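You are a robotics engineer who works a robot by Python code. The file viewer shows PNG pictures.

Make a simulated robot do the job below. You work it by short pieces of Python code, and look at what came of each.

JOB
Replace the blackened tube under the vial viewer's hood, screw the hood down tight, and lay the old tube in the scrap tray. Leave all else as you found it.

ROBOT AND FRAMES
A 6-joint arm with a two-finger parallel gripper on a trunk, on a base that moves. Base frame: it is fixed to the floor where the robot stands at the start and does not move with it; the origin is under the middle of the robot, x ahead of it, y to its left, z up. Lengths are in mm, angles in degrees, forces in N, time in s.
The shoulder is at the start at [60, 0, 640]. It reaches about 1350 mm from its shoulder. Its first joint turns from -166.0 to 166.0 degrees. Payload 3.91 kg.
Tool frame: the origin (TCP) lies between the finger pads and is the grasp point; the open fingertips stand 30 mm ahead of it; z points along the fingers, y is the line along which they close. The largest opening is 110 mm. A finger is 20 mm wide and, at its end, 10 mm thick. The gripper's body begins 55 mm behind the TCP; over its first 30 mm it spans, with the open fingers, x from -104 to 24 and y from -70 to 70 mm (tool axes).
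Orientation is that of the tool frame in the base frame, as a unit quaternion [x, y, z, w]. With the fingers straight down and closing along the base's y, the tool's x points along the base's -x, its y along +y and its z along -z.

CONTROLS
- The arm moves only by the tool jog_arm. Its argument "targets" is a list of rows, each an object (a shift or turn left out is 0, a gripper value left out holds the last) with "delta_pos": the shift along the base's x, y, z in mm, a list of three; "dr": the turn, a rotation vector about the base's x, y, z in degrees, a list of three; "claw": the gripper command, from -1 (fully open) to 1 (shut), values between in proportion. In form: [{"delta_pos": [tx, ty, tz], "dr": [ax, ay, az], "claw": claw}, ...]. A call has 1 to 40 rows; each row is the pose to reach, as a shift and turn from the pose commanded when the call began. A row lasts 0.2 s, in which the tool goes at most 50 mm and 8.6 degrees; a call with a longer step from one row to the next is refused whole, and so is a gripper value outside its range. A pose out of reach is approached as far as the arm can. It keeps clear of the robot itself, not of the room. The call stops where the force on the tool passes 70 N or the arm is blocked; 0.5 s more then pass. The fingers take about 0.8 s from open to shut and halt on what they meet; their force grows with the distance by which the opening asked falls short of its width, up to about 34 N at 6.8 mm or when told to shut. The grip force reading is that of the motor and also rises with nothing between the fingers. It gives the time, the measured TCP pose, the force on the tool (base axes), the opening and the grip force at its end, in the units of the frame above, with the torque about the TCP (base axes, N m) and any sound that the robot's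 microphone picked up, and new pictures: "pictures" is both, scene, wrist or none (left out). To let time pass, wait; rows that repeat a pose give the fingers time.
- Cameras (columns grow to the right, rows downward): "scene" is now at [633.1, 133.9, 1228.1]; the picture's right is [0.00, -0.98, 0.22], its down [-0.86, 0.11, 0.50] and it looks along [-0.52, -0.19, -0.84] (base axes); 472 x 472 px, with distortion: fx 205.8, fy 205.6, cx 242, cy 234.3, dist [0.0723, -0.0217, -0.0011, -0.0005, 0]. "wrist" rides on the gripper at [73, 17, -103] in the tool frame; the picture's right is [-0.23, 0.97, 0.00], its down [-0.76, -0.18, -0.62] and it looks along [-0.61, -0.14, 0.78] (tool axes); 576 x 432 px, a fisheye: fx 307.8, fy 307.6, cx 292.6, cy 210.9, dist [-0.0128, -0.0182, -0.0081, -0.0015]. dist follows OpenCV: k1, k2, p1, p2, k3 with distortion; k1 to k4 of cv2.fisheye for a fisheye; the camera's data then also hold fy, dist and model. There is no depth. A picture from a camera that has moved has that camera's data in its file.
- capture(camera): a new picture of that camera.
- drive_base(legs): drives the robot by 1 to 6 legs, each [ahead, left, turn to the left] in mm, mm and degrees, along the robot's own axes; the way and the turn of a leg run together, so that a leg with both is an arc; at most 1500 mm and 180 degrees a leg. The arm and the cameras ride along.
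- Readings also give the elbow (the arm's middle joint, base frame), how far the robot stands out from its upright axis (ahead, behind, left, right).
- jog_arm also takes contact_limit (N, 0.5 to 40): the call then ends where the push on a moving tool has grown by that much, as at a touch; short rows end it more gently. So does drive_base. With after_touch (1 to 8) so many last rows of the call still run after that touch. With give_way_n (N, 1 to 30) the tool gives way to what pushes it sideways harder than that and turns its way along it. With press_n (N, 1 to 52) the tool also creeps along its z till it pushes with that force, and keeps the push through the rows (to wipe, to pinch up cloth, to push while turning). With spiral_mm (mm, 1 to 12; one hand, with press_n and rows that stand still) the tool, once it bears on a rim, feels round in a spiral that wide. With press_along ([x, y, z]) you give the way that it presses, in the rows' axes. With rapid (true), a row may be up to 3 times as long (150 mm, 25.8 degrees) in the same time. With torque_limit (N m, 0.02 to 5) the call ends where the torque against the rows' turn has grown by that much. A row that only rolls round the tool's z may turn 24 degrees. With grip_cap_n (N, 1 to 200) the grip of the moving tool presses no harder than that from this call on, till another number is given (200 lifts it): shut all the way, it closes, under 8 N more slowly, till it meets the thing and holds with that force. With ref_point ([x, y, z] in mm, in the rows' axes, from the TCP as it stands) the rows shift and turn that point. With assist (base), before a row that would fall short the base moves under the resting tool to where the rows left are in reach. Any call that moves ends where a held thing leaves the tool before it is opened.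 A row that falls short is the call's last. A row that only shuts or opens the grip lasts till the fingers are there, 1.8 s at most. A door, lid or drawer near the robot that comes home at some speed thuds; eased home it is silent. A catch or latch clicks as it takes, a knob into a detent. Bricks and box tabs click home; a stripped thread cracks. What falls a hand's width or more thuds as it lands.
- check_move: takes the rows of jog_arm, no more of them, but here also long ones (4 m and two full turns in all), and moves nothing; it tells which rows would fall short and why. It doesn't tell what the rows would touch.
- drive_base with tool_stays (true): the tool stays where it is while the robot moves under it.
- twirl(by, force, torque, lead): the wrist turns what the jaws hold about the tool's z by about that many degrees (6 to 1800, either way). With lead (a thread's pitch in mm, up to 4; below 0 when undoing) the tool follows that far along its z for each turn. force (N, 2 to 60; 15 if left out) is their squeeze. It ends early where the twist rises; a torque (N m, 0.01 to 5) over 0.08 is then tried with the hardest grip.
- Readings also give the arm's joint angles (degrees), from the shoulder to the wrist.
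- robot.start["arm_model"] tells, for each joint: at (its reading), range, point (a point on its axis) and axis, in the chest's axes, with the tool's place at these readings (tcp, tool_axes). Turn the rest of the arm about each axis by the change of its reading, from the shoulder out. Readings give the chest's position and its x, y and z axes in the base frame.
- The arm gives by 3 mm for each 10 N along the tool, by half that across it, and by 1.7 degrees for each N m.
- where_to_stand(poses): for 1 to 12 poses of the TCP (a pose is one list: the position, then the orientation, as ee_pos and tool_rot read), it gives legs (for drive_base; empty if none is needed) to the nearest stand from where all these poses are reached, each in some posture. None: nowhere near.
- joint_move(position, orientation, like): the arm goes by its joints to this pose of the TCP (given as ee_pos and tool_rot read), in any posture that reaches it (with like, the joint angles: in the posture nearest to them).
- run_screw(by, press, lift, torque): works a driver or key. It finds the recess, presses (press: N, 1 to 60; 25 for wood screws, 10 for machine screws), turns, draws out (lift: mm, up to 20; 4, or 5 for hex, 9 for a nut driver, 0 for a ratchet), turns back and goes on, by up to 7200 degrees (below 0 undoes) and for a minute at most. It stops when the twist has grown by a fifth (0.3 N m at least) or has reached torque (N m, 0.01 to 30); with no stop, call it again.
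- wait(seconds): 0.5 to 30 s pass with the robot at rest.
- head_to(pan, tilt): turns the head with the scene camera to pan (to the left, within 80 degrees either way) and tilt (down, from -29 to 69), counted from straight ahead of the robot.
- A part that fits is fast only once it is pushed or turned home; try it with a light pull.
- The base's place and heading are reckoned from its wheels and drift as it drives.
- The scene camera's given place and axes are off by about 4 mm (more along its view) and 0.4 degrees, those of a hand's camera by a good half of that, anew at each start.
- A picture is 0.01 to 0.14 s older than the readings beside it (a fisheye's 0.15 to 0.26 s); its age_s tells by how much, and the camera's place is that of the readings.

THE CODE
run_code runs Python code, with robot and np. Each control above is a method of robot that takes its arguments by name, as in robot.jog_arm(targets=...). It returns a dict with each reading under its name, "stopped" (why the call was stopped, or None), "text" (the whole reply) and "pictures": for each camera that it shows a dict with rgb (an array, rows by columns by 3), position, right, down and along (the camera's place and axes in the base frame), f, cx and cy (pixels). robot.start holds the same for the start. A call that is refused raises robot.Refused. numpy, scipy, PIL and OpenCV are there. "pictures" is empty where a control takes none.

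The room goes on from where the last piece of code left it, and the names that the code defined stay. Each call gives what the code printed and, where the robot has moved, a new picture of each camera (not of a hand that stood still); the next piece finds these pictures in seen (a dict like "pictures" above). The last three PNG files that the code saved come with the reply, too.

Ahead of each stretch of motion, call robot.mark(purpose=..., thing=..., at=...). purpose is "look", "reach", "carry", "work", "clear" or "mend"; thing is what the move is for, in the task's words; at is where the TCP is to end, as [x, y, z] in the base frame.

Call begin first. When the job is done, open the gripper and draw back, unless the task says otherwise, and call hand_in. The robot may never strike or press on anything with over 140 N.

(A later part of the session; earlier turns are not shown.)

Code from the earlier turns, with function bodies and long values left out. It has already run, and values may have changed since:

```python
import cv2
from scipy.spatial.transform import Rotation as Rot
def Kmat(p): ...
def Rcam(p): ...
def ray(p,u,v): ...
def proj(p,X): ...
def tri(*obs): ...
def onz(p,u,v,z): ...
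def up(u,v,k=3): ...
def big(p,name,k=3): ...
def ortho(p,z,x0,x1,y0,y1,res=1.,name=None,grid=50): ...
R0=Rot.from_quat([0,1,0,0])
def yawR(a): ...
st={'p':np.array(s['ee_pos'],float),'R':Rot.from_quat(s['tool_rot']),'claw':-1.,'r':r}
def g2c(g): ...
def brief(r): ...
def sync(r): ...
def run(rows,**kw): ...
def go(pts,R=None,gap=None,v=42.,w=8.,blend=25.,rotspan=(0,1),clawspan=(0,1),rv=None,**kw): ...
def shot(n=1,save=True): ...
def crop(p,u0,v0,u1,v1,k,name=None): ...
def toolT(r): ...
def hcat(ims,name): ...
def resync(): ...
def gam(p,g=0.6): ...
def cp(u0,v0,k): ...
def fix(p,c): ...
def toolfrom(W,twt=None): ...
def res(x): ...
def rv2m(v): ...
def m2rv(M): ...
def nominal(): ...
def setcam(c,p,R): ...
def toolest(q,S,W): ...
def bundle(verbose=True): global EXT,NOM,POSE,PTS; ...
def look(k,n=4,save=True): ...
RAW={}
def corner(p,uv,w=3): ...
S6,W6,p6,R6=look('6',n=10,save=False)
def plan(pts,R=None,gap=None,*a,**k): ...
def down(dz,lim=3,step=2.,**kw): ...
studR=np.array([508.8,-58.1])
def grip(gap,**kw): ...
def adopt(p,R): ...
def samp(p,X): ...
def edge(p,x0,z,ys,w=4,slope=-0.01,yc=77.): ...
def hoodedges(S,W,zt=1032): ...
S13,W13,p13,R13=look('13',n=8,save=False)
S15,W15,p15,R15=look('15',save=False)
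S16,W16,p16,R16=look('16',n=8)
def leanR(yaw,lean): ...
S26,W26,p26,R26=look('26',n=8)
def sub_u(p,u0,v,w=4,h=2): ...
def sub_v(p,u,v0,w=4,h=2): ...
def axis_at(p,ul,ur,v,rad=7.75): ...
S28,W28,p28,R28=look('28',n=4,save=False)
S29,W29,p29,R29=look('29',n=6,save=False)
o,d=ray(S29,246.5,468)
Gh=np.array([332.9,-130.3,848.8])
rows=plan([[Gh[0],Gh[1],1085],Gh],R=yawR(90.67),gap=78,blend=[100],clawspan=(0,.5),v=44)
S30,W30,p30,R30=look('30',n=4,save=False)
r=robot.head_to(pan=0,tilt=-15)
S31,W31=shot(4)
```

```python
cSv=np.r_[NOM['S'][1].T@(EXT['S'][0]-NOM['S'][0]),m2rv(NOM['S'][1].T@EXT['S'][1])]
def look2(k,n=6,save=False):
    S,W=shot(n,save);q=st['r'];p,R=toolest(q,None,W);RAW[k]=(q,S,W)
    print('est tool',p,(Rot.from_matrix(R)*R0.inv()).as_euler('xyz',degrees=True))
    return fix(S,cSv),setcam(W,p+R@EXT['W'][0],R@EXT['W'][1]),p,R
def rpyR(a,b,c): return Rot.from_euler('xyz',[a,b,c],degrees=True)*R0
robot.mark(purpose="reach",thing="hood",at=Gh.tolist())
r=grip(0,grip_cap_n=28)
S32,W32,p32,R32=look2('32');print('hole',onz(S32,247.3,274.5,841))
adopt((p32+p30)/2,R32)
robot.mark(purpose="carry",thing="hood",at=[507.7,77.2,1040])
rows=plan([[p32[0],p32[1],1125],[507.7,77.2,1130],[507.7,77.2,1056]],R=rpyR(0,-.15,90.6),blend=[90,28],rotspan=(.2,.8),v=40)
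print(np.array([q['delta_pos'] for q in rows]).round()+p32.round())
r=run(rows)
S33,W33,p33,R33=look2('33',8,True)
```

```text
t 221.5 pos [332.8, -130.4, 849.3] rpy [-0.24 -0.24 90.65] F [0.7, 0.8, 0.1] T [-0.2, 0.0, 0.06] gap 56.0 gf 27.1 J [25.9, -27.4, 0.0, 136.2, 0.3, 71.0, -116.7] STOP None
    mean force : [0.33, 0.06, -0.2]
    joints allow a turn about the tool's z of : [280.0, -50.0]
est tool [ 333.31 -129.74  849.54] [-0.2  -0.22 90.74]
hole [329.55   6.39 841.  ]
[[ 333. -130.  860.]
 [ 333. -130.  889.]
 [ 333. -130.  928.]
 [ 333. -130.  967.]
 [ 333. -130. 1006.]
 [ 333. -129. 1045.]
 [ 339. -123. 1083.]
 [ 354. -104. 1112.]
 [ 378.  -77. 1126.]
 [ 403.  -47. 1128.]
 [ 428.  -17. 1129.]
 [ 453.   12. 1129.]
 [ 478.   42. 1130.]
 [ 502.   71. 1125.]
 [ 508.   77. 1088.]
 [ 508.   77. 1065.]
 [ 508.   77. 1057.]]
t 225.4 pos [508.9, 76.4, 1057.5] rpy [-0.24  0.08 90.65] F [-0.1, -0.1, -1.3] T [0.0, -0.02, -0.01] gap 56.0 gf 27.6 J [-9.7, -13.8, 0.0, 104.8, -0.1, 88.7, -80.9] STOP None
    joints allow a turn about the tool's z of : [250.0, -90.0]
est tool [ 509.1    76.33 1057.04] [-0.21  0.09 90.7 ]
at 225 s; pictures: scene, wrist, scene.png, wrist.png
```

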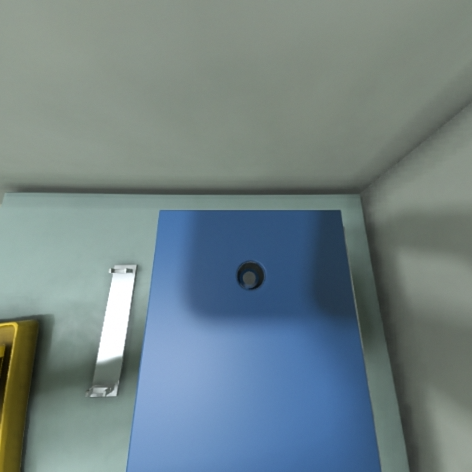

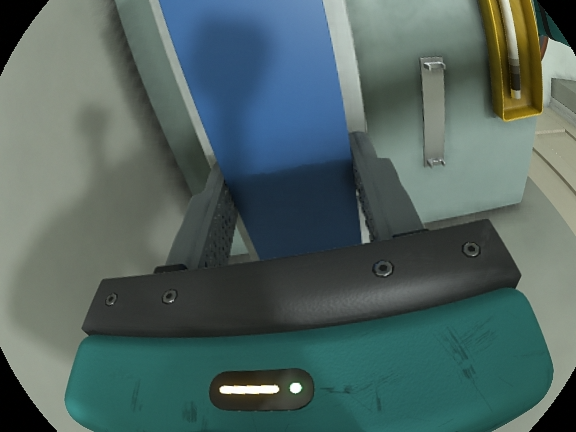

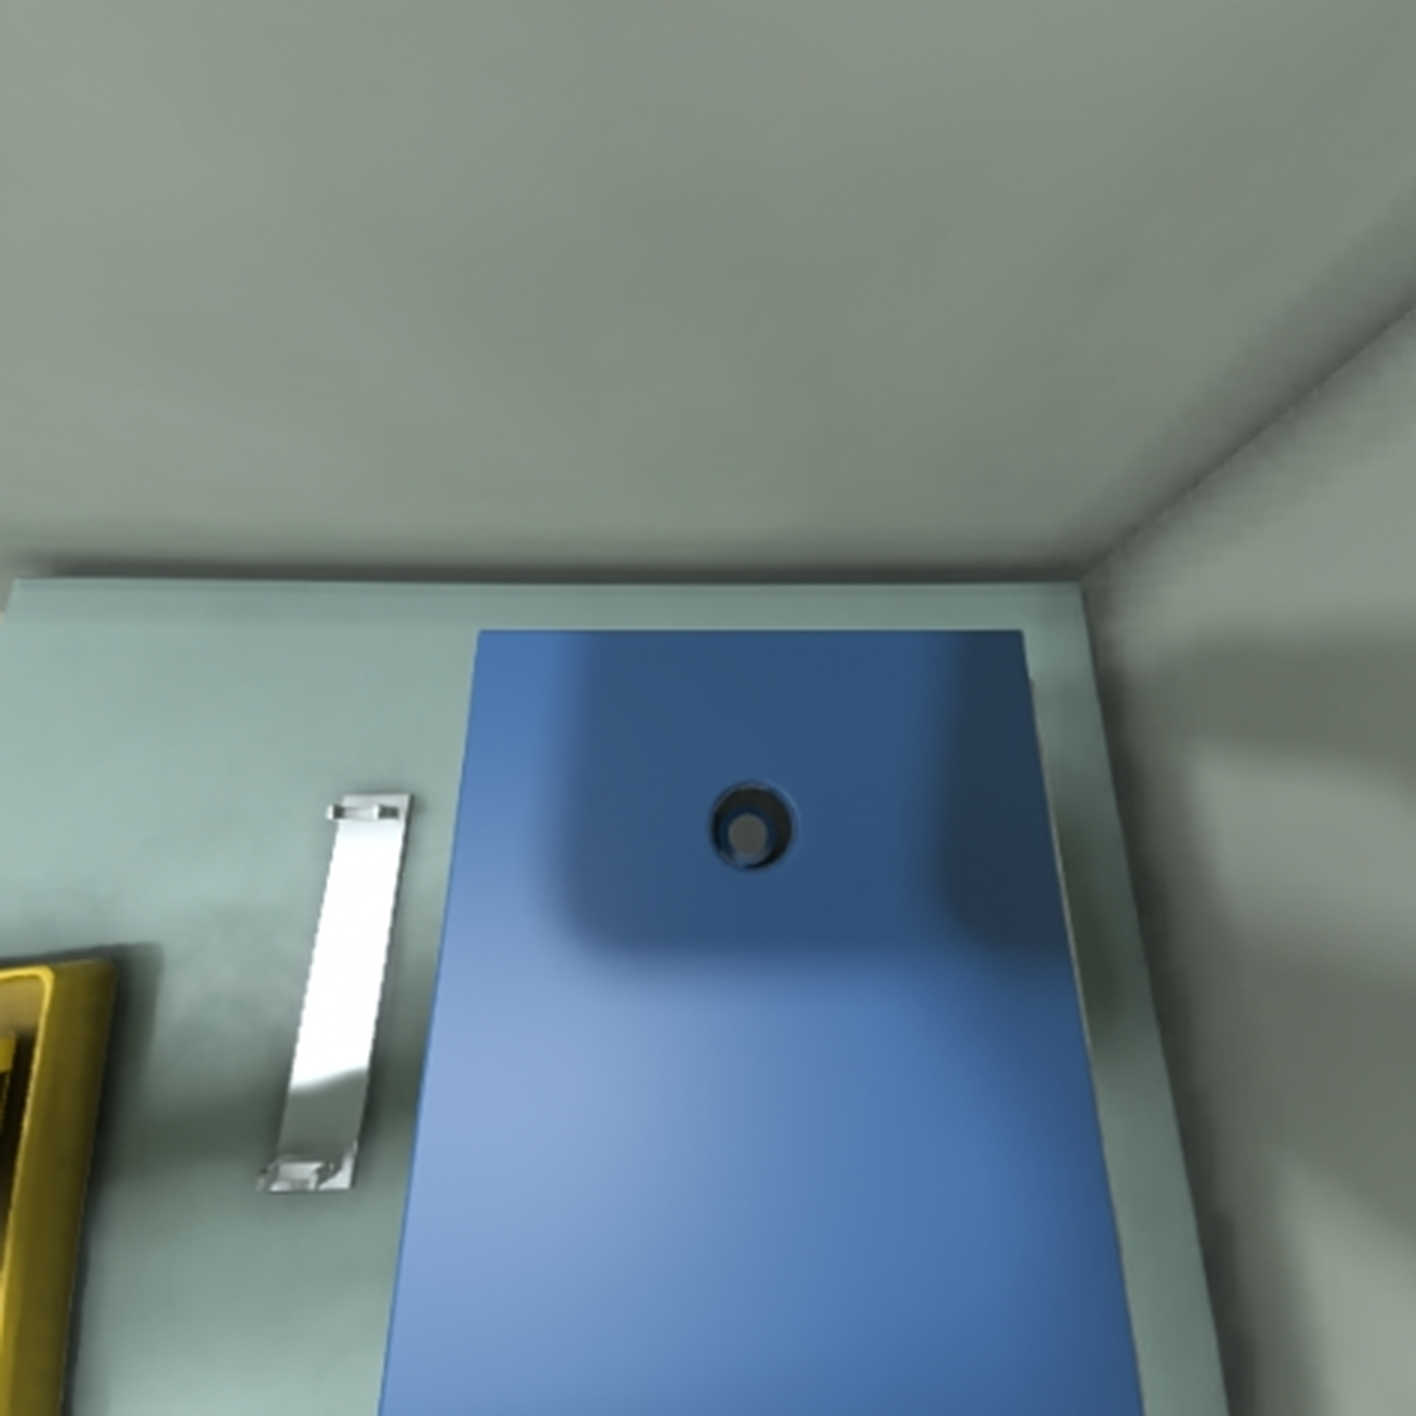

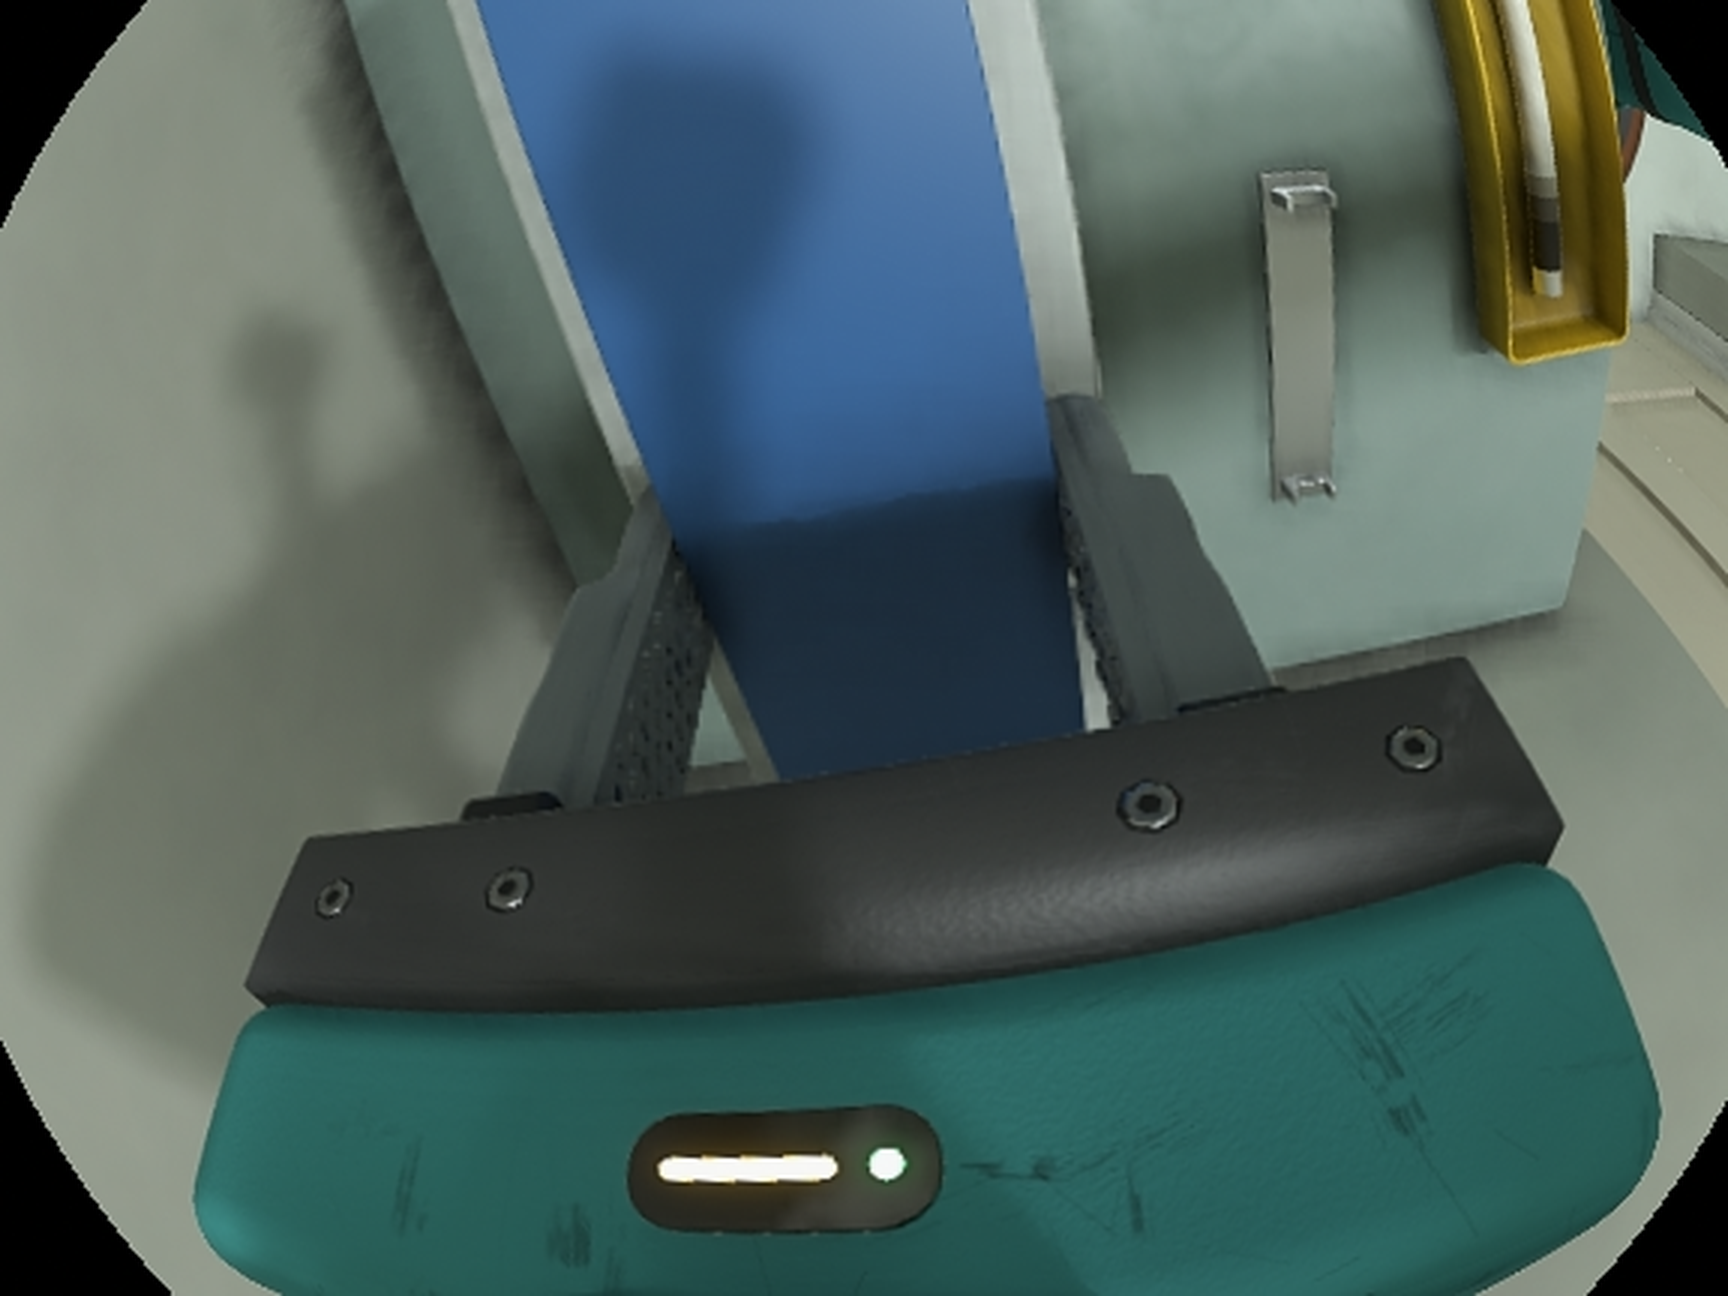

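```python
crop(gam(S33),225,250,275,300,14,'a.png')
zt_=p33[2]-7.6
print('hole',onz(S33,*up(753,826),zt_),'stud',onz(S33,*up(747,832),1041))
for W,z in((W13,1032),(W33,zt_)):
    a=edge(W,535.5,z,np.arange(10,55,3));b=edge(W,566,991,np.arange(10,55,3));c=edge(W,464,991,np.arange(10,55,3),w=2);d=edge(W,480.5,z,np.arange(10,55,3))
    print(a,b,c,d,'gap at y=32',(b[0]+np.radians(b[1])*45)-(a[0]+np.radians(a[1])*45))
```

```text
hole [ 505.78  213.26 1049.44] stud [ 505.56  213.24 1041.  ]
[534.51   0.55   0.02  15.  ] [565.38   0.72   0.08  15.  ] [463.88   0.59   0.04  15.  ] [479.83   0.28   0.04  15.  ] gap at y=32 31.003809523809423
[536.35   0.72   0.03  15.  ] [566.1    0.67   0.06  15.  ] [464.6    1.05   0.15  15.  ] [481.48   0.41   0.03  15.  ] gap at y=32 29.70761904761912
at 225 s; pictures: a.png
```

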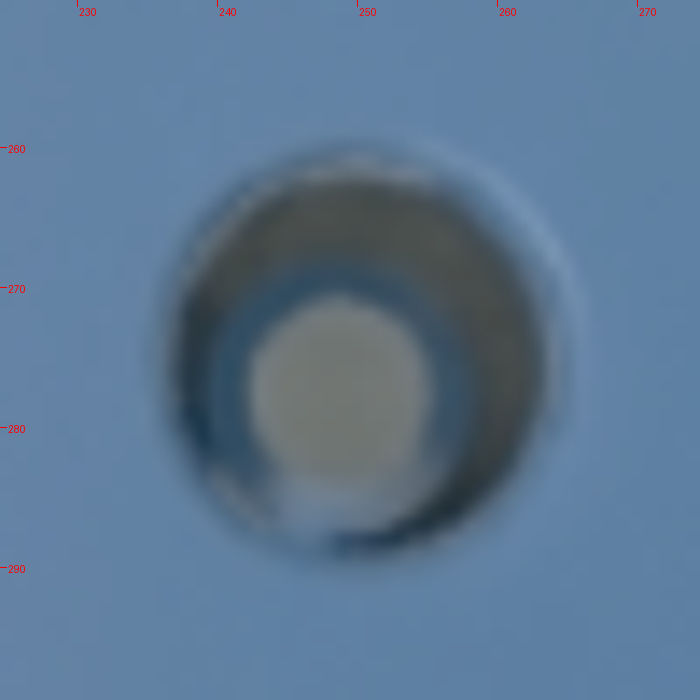

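```python
adopt(p33,R33)
r=run([{'delta_pos':[-.9,0,-z],'dr':[0,0,-.2]} for z in(2,4,6,8,10.5,13,15.5,18,20,22)],contact_limit=5)
S34,W34,p34,R34=look2('34',6)
crop(gam(S34),225,250,275,300,14,'a.png')
for W,z in((W13,1032),(W34,p34[2]-7.6)):
    a=edge(W,535.5,z,np.arange(10,55,3));b=edge(W,566,991,np.arange(10,55,3));c=edge(W,464,991,np.arange(10,55,3),w=2)
    print(a,b,c,'gap at y=32',(b[0]+np.radians(b[1])*45)-(a[0]+np.radians(a[1])*45))
```

```text
t 228.0 pos [507.3, 76.7, 1039.1] rpy [-0.08 -0.08 90.65] F [0.2, -0.5, 0.2] T [-0.25, -0.06, 0.02] gap 56.0 gf 26.9 J [-9.7, -14.0, 0.0, 106.8, 0.0, 86.8, -80.9] STOP stopped in row 10: the force on the tool changed by as much as was asked; the commanded pose now lies on the row's line, as far along as the tool got
    joints allow a turn about the tool's z of : [250.0, -90.0]
    stopped in row 10 : the force on the tool changed by as much as was asked; the commanded pose now lies on the row's line, as far along as the tool got
est tool [ 508.13   77.48 1039.4 ] [-0.17 -0.09 90.67]
[534.51   0.55   0.02  15.  ] [565.38   0.72   0.08  15.  ] [463.88   0.59   0.04  15.  ] gap at y=32 31.003809523809423
[535.35   0.66   0.03  15.  ] [566.74   0.4    0.05  15.  ] [464.77   0.65   0.06  15.  ] gap at y=32 31.184523809523853
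at 228 s; pictures: scene, wrist, a.png
```

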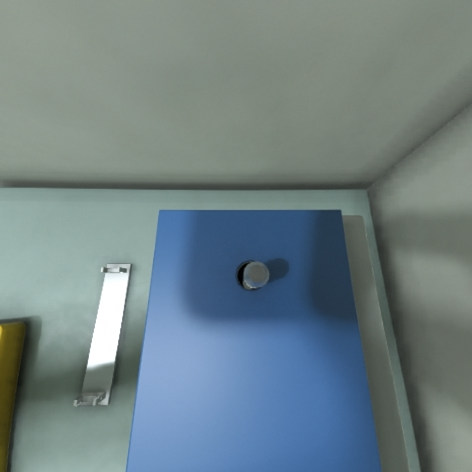

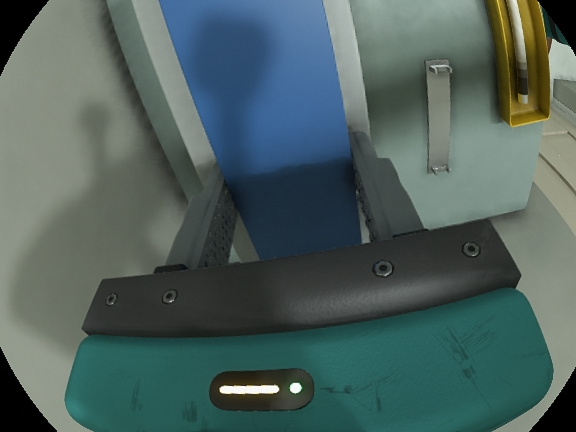

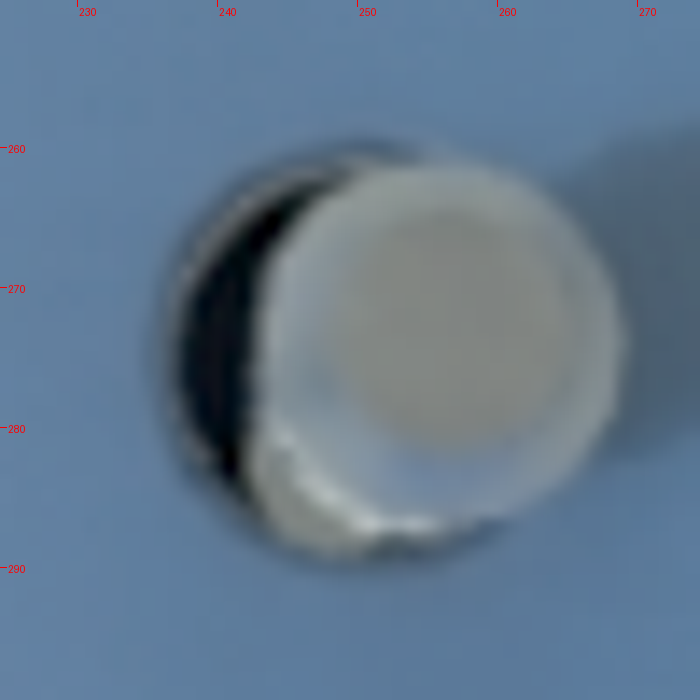

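```python
adopt(p34,R34)
robot.mark(purpose="clear",thing="hood",at=p34.tolist())
r=grip(72)
robot.mark(purpose="look",thing="hood's thumb nuts",at=p34.tolist())
r=robot.head_to(pan=0,tilt=20);st['r']=r;print(r['head pan, tilt'])
print('N1 seen',onz(W30,*up(326,233),820.3))
G=np.array([408.6,-200.6,836.5])
robot.mark(purpose="reach",thing="hood's right thumb nut",at=G.tolist())
rows=plan([[p34[0],p34[1],1110],[G[0],G[1],1105],[G[0],G[1],862]],R=yawR(120),gap=46,blend=[35,90],rotspan=(.12,.6),clawspan=(.25,.7),v=44)
print(np.array([q['delta_pos'] for q in rows]).round()+p34.round())
r=run(rows)
S35,W35,p35,R35=look('35',n=4,save=False)
hcat([crop(gam(S35),180,290,320,420,6),crop(gam(W35),225,110,365,240,6)],'a.png')
```

```text
t 228.6 pos [505.4, 75.3, 1039.5] rpy [-0.16  0.   90.16] F [0.1, 0.3, -0.5] T [-0.02, -0.01, -0.01] gap 71.7 gf 0.1 J [-9.6, -14.0, 0.0, 106.8, 0.1, 86.9, -80.5] STOP None
    mean force : [0.12, -0.12, 0.22]
    joints allow a turn about the tool's z of : [250.0, -90.0]
[0.0, 19.9]
N1 seen [ 407.81 -199.85  820.3 ]
[[ 508.   77. 1050.]
 [ 508.   76. 1083.]
 [ 498.   48. 1109.]
 [ 483.    7. 1108.]
 [ 468.  -35. 1108.]
 [ 453.  -76. 1107.]
 [ 438. -117. 1106.]
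 [ 424. -158. 1098.]
 [ 413. -189. 1070.]
 [ 409. -200. 1028.]
 [ 408. -201.  985.]
 [ 408. -201.  941.]
 [ 408. -201.  897.]
 [ 408. -201.  870.]
 [ 408. -201.  862.]]
t 233.6 pos [406.3, -202.1, 860.4] rpy [  0.1    0.06 119.33] F [-0.5, 0.3, 1.3] T [0.04, 0.0, 0.02] gap 46.0 gf 0.0 J [30.2, -16.8, 0.0, 127.9, -0.1, 68.8, -149.5] STOP None
    joints allow a turn about the tool's z of : [320.0, -20.0]
est tool [ 406.79 -201.18  860.77] [  0.08   0.01 119.42]
at 234 s; pictures: scene, wrist, a.png
```

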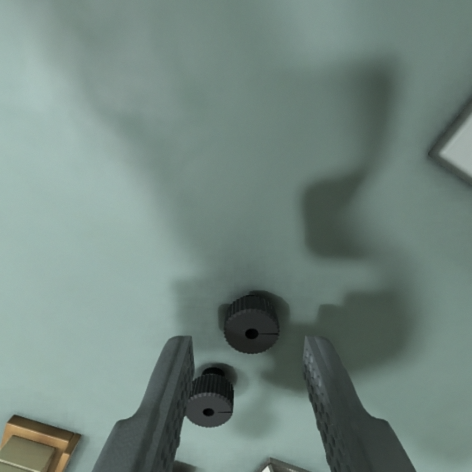

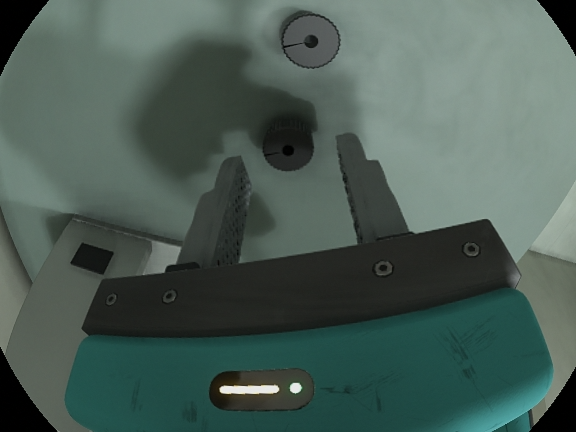

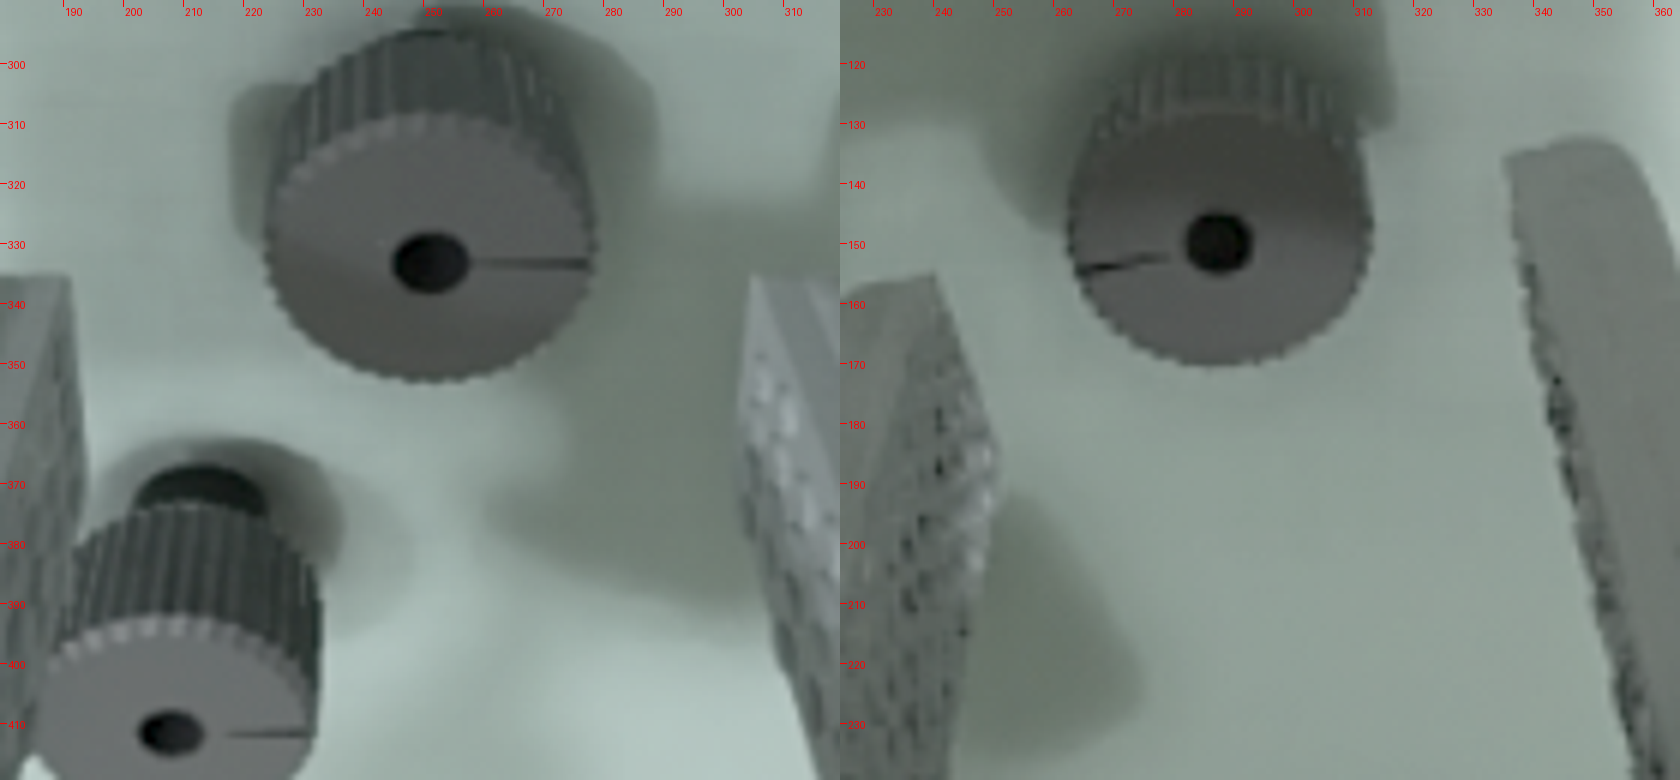

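```python
cs=cp(180,290,6);cw=cp(225,110,6)
def hole(p,u,v,rx,ry):
    g=cv2.GaussianBlur(cv2.cvtColor(p['rgb'],cv2.COLOR_RGB2GRAY).astype(np.float32),(0,0),.6)
    V,U=np.mgrid[:g.shape[0],:g.shape[1]]
    for i in range(5):
        e=np.hypot((U-u)/rx,(V-v)/ry);lo=np.percentile(g[e<1.5],10);hi=np.median(g[(e>1.3)&(e<1.8)])
        w=np.clip((hi-g)/(hi-lo)*2.5-.75,0,1)*(e<(1.7 if i<2 else 1.25));u,v=(w*U).sum()/w.sum(),(w*V).sum()/w.sum()
    return u,v
X,e=tri((S35,*cs(431,263)),(W35,*cw(1219-840,243)));print(X,e)
X2,e=tri((S35,*cs(171,733)),(W35,311,41.3));print(X2,e)
adopt(p35,R35)
r=go([X+[0,0,16.8]],R=yawR(119.4),gap=38,v=16)
S36,W36,p36,R36=look('36',n=4,save=False)
def nutintool(S,W,p,R):
    a=hole(S,249,384,8.5,6.3);b=hole(W,291,175,6.8,5.6);X,e=tri((S,*a),(W,*b));o=R.T@(X-p);print('nut',np.round(a,1),np.round(b,1),X,e,o);return X,o
X,o=nutintool(S36,W36,p36,R36)
hcat([crop(gam(S36),180,290,320,420,6),crop(gam(W36),225,110,365,240,6)],'a.png')
```

```text
[ 408.6  -201.25  819.66] [0.1, 0.1]
[ 414.37 -259.16  820.36] [0.0, 0.0]
t 234.4 pos [409.3, -201.4, 837.0] rpy [  0.06  -0.1  119.59] F [0.4, -0.3, -0.2] T [-0.04, 0.01, -0.03] gap 38.2 gf 0.0 J [30.1, -15.8, 0.0, 129.7, -0.1, 66.1, -149.7] STOP None
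    joints allow a turn about the tool's z of : [320.0, -20.0]
est tool [ 409.04 -201.47  837.5 ] [  0.09  -0.07 119.7 ]
nut [250.5 380.2] [290.2 173.4] [ 409.22 -201.48  819.1 ] [0.1, 0.1] [ 0.13 -0.18 18.41]
at 234 s; pictures: scene, wrist, a.png
```

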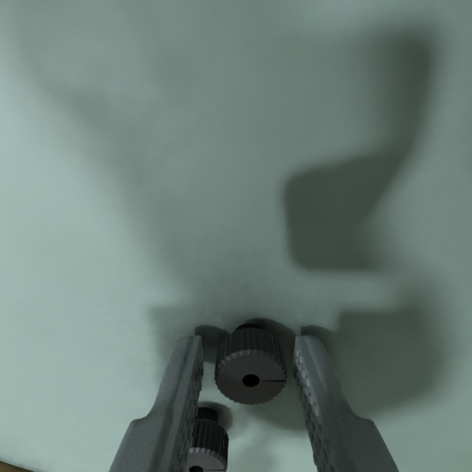

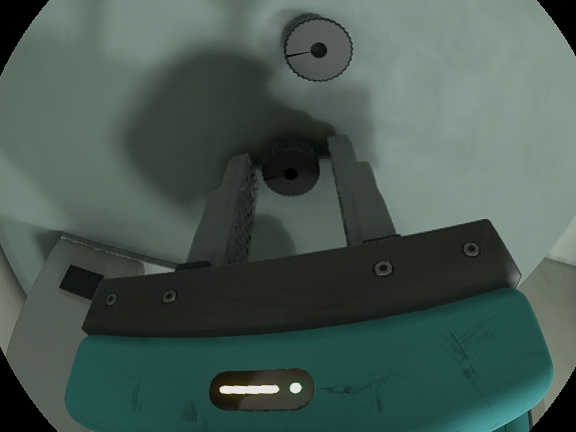

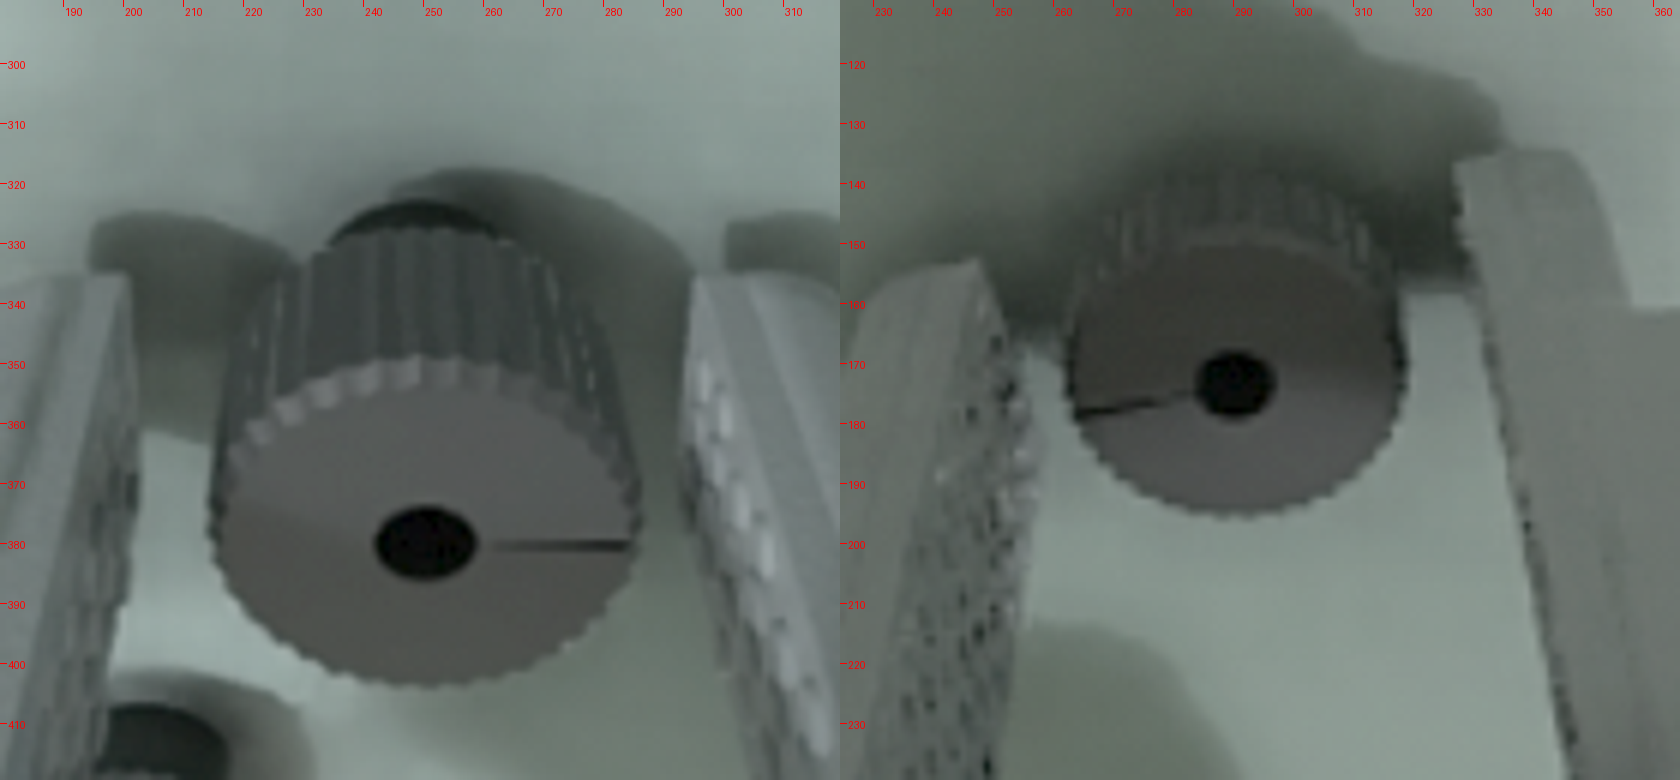

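```python
r=grip(0,grip_cap_n=200)
S37,W37,p37,R37=look('37',n=2,save=False);adopt((p37+p36)/2,R37)
robot.mark(purpose="carry",thing="hood's right thumb nut",at=[*studR,1077])
rows=plan([[p37[0],p37[1],1115],[*studR,1120],[*studR,1088]],R=yawR(130),blend=[80,22],rotspan=(.45,.9),v=44)
print(np.array([q['delta_pos'] for q in rows]).round()+p37.round())
r=run(rows)
S38,W38,p38,R38=look('38',n=6,save=False)
X,o=nutintool(S38,W38,p38,R38)
hcat([crop(gam(S38),170,260,320,420,6),crop(gam(W38),235,60,375,220,6)],'a.png')
```

```text
t 235.0 pos [409.5, -200.9, 836.7] rpy [  0.16  -0.04 119.59] F [0.7, -1.0, 2.4] T [-0.05, 0.03, 0.0] gap 26.9 gf 33.6 J [30.0, -15.8, 0.0, 129.7, -0.2, 66.1, -149.6] STOP None
    mean force : [0.1, -0.37, 1.15]
    joints allow a turn about the tool's z of : [320.0, -20.0]
est tool [ 409.26 -201.01  837.2 ] [  0.16  -0.06 119.69]
[[ 409. -201.  847.]
 [ 409. -201.  878.]
 [ 409. -201.  920.]
 [ 409. -201.  961.]
 [ 409. -201. 1002.]
 [ 409. -201. 1044.]
 [ 415. -192. 1083.]
 [ 433. -167. 1110.]
 [ 456. -134. 1117.]
 [ 480. -100. 1118.]
 [ 503.  -66. 1117.]
 [ 509.  -58. 1096.]
 [ 509.  -58. 1088.]]
t 238.1 pos [510.0, -59.0, 1088.1] rpy [ -0.15   0.31 129.95] F [0.2, -0.4, 0.3] T [0.02, -0.05, 0.0] gap 26.9 gf 34.1 J [7.4, -13.7, 0.0, 101.5, -0.1, 91.8, -137.4] STOP None
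    joints allow a turn about the tool's z of : [310.0, -30.0]
est tool [ 509.73  -58.56 1087.8 ] [ -0.09   0.2  129.98]
nut [249.  381.4] [291.6 174.9] [ 509.29  -58.57 1070.15] [0.1, 0.1] [-0.33  0.37 17.64]
at 238 s; pictures: scene, wrist, a.png
```

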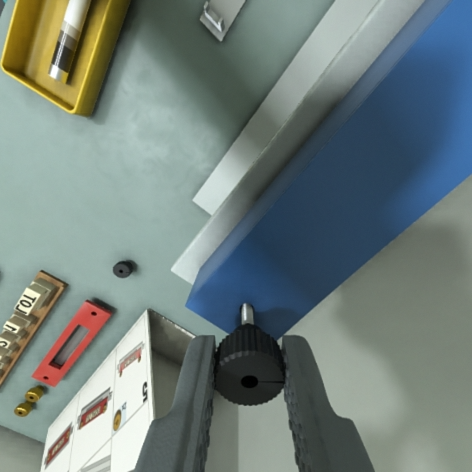

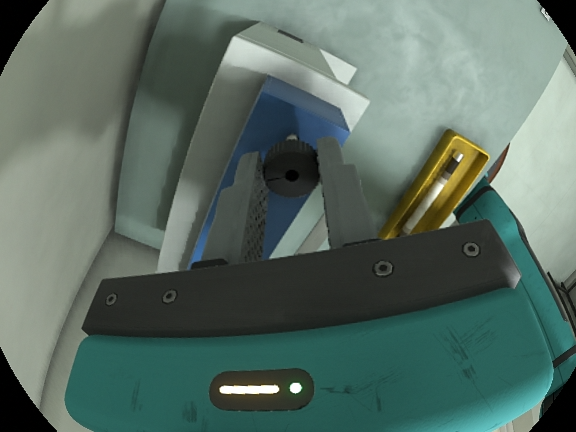

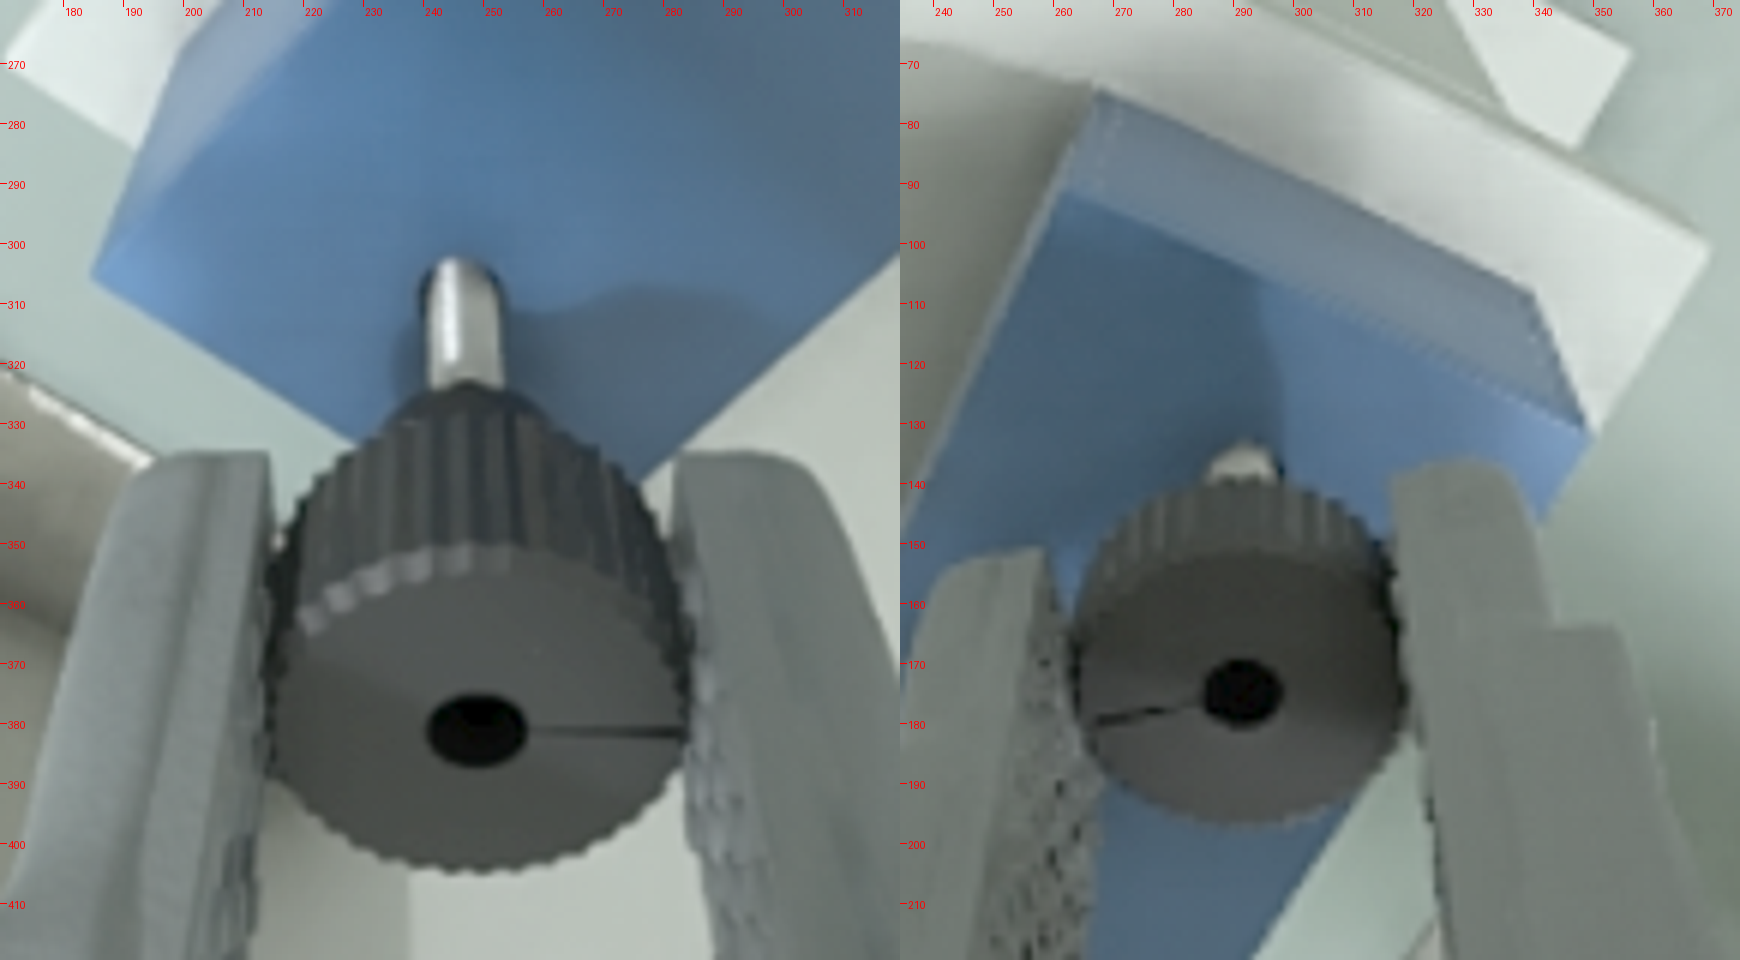

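```python
B,e=tri((S38,246.4,307.3),(W38,291.6,138.3));print(B,e,'corner',tri((S38,184.3,305.8),(W38,350.3,132)))
nb=X+R38[:,2]*20;d=B-nb;print('nut bottom',nb,d)
assert np.linalg.norm(d[:2])<2.5
adopt(p38,R38)
r=run([{'delta_pos':[d[0],d[1],-z]} for z in(3,6,8.5,11,13,15,17)],contact_limit=4)
S39,W39,p39,R39=look('39',n=4,save=False)
X,o=nutintool(S39,W39,p39,R39)
hcat([crop(gam(S39),170,260,320,420,6),crop(gam(S6),170,260,320,420,6)],'a.png')
```

```text
[ 509.42  -58.39 1029.91] [0.2, 0.2] corner (array([ 481.86,  -78.22, 1031.27]), [0.5, 0.5])
nut bottom [ 509.36  -58.61 1050.15] [  0.06   0.21 -20.25]
t 240.3 pos [509.3, -59.7, 1073.8] rpy [  0.01   0.26 129.95] F [1.7, -0.2, 1.0] T [-0.02, 0.0, 0.0] gap 26.9 gf 34.0 J [7.4, -13.8, 0.0, 103.1, -0.1, 90.4, -137.4] STOP stopped in row 7: the force on the tool changed by as much as was asked; the commanded pose now lies on the row's line, as far along as the tool got
    joints allow a turn about the tool's z of : [310.0, -30.0]
    stopped in row 7 : the force on the tool changed by as much as was asked; the commanded pose now lies on the row's line, as far along as the tool got
est tool [ 509.34  -58.67 1073.42] [ -0.03   0.18 130.02]
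nut [249.1 381.1] [291.6 174.7] [ 508.9   -58.7  1055.65] [0.1, 0.1] [-0.32  0.37 17.77]
at 240 s; pictures: scene, wrist, a.png
```

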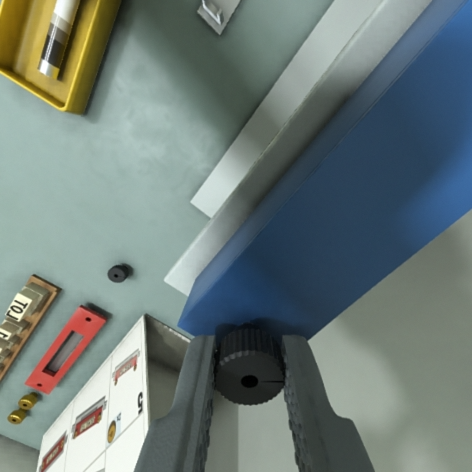

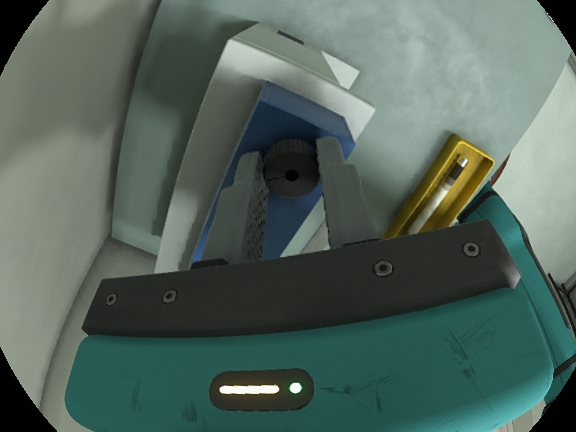

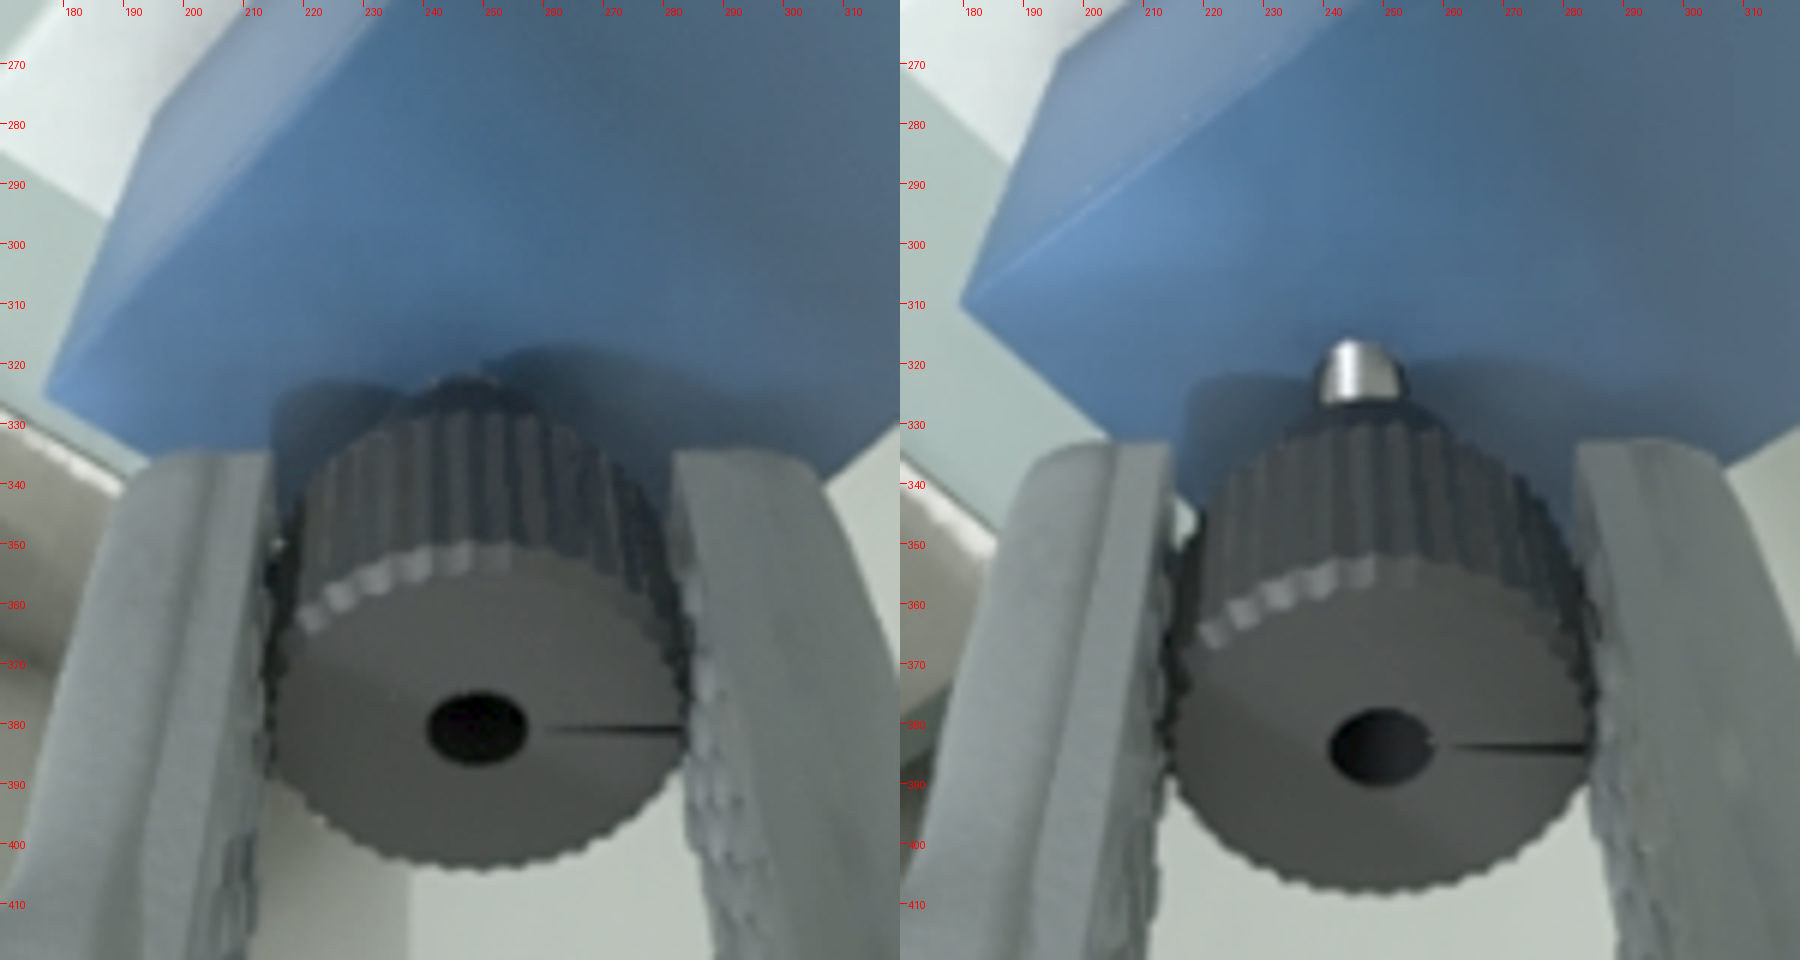

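```python
robot.mark(purpose="work",thing="hood's right thumb nut",at=[*studR,1069.5])
r=robot.twirl(by=1800,force=20,torque=0.5,lead=1.0);print(r['text']);sync(r)
S40,W40,p40,R40=look('40',n=4,save=False)
X,o=nutintool(S40,W40,p40,R40)
hcat([crop(gam(S40),170,260,320,420,6),crop(gam(W40),225,80,365,240,6)],'a.png')
```

```text
time: 308.1
ee_pos: [509.6, -57.9, 1068.3]
tool_rot: [0.297, 0.955, -0.004, -0.001]
wrist_force: [0.5, 0.1, -0.6]
mean force: [-0.52, -0.26, 0.13]
wrist_torque: [0.02, 0.0, 0.0]
finger_gap: 42.1
grasp_force: 0.1
joint angles: [7.2, -13.7, 0.0, 103.5, -0.3, 90.3, 27.4]
elbow: [-33.0, 8.7, 1227.1]
robot x, y, heading: [-5.0, 0.6, 0.0]
stands out: [624.0, 305.0, 305.0, 305.0]
chest position: [61.2, 0.3, 640.3]
chest axes: [[1.0, 0.0001, -0.0019], [-0.0001, 1.0, 0.0001], [0.0019, -0.0001, 1.0]]
head pan, tilt: [0.0, 19.9]
fingers rolled: 1483.0
strokes: 11
stopped: the twist at the wrist rose to the torque asked for
est tool [ 509.41  -57.47 1068.96] [ -0.43  -0.05 -34.55]
nut [252.5 384.6] [289.6 175.3] [ 508.87  -58.07 1052.11] [0.1, 0.1] [ 0.13 -0.67 16.86]
at 308 s; pictures: scene, wrist, a.png
```

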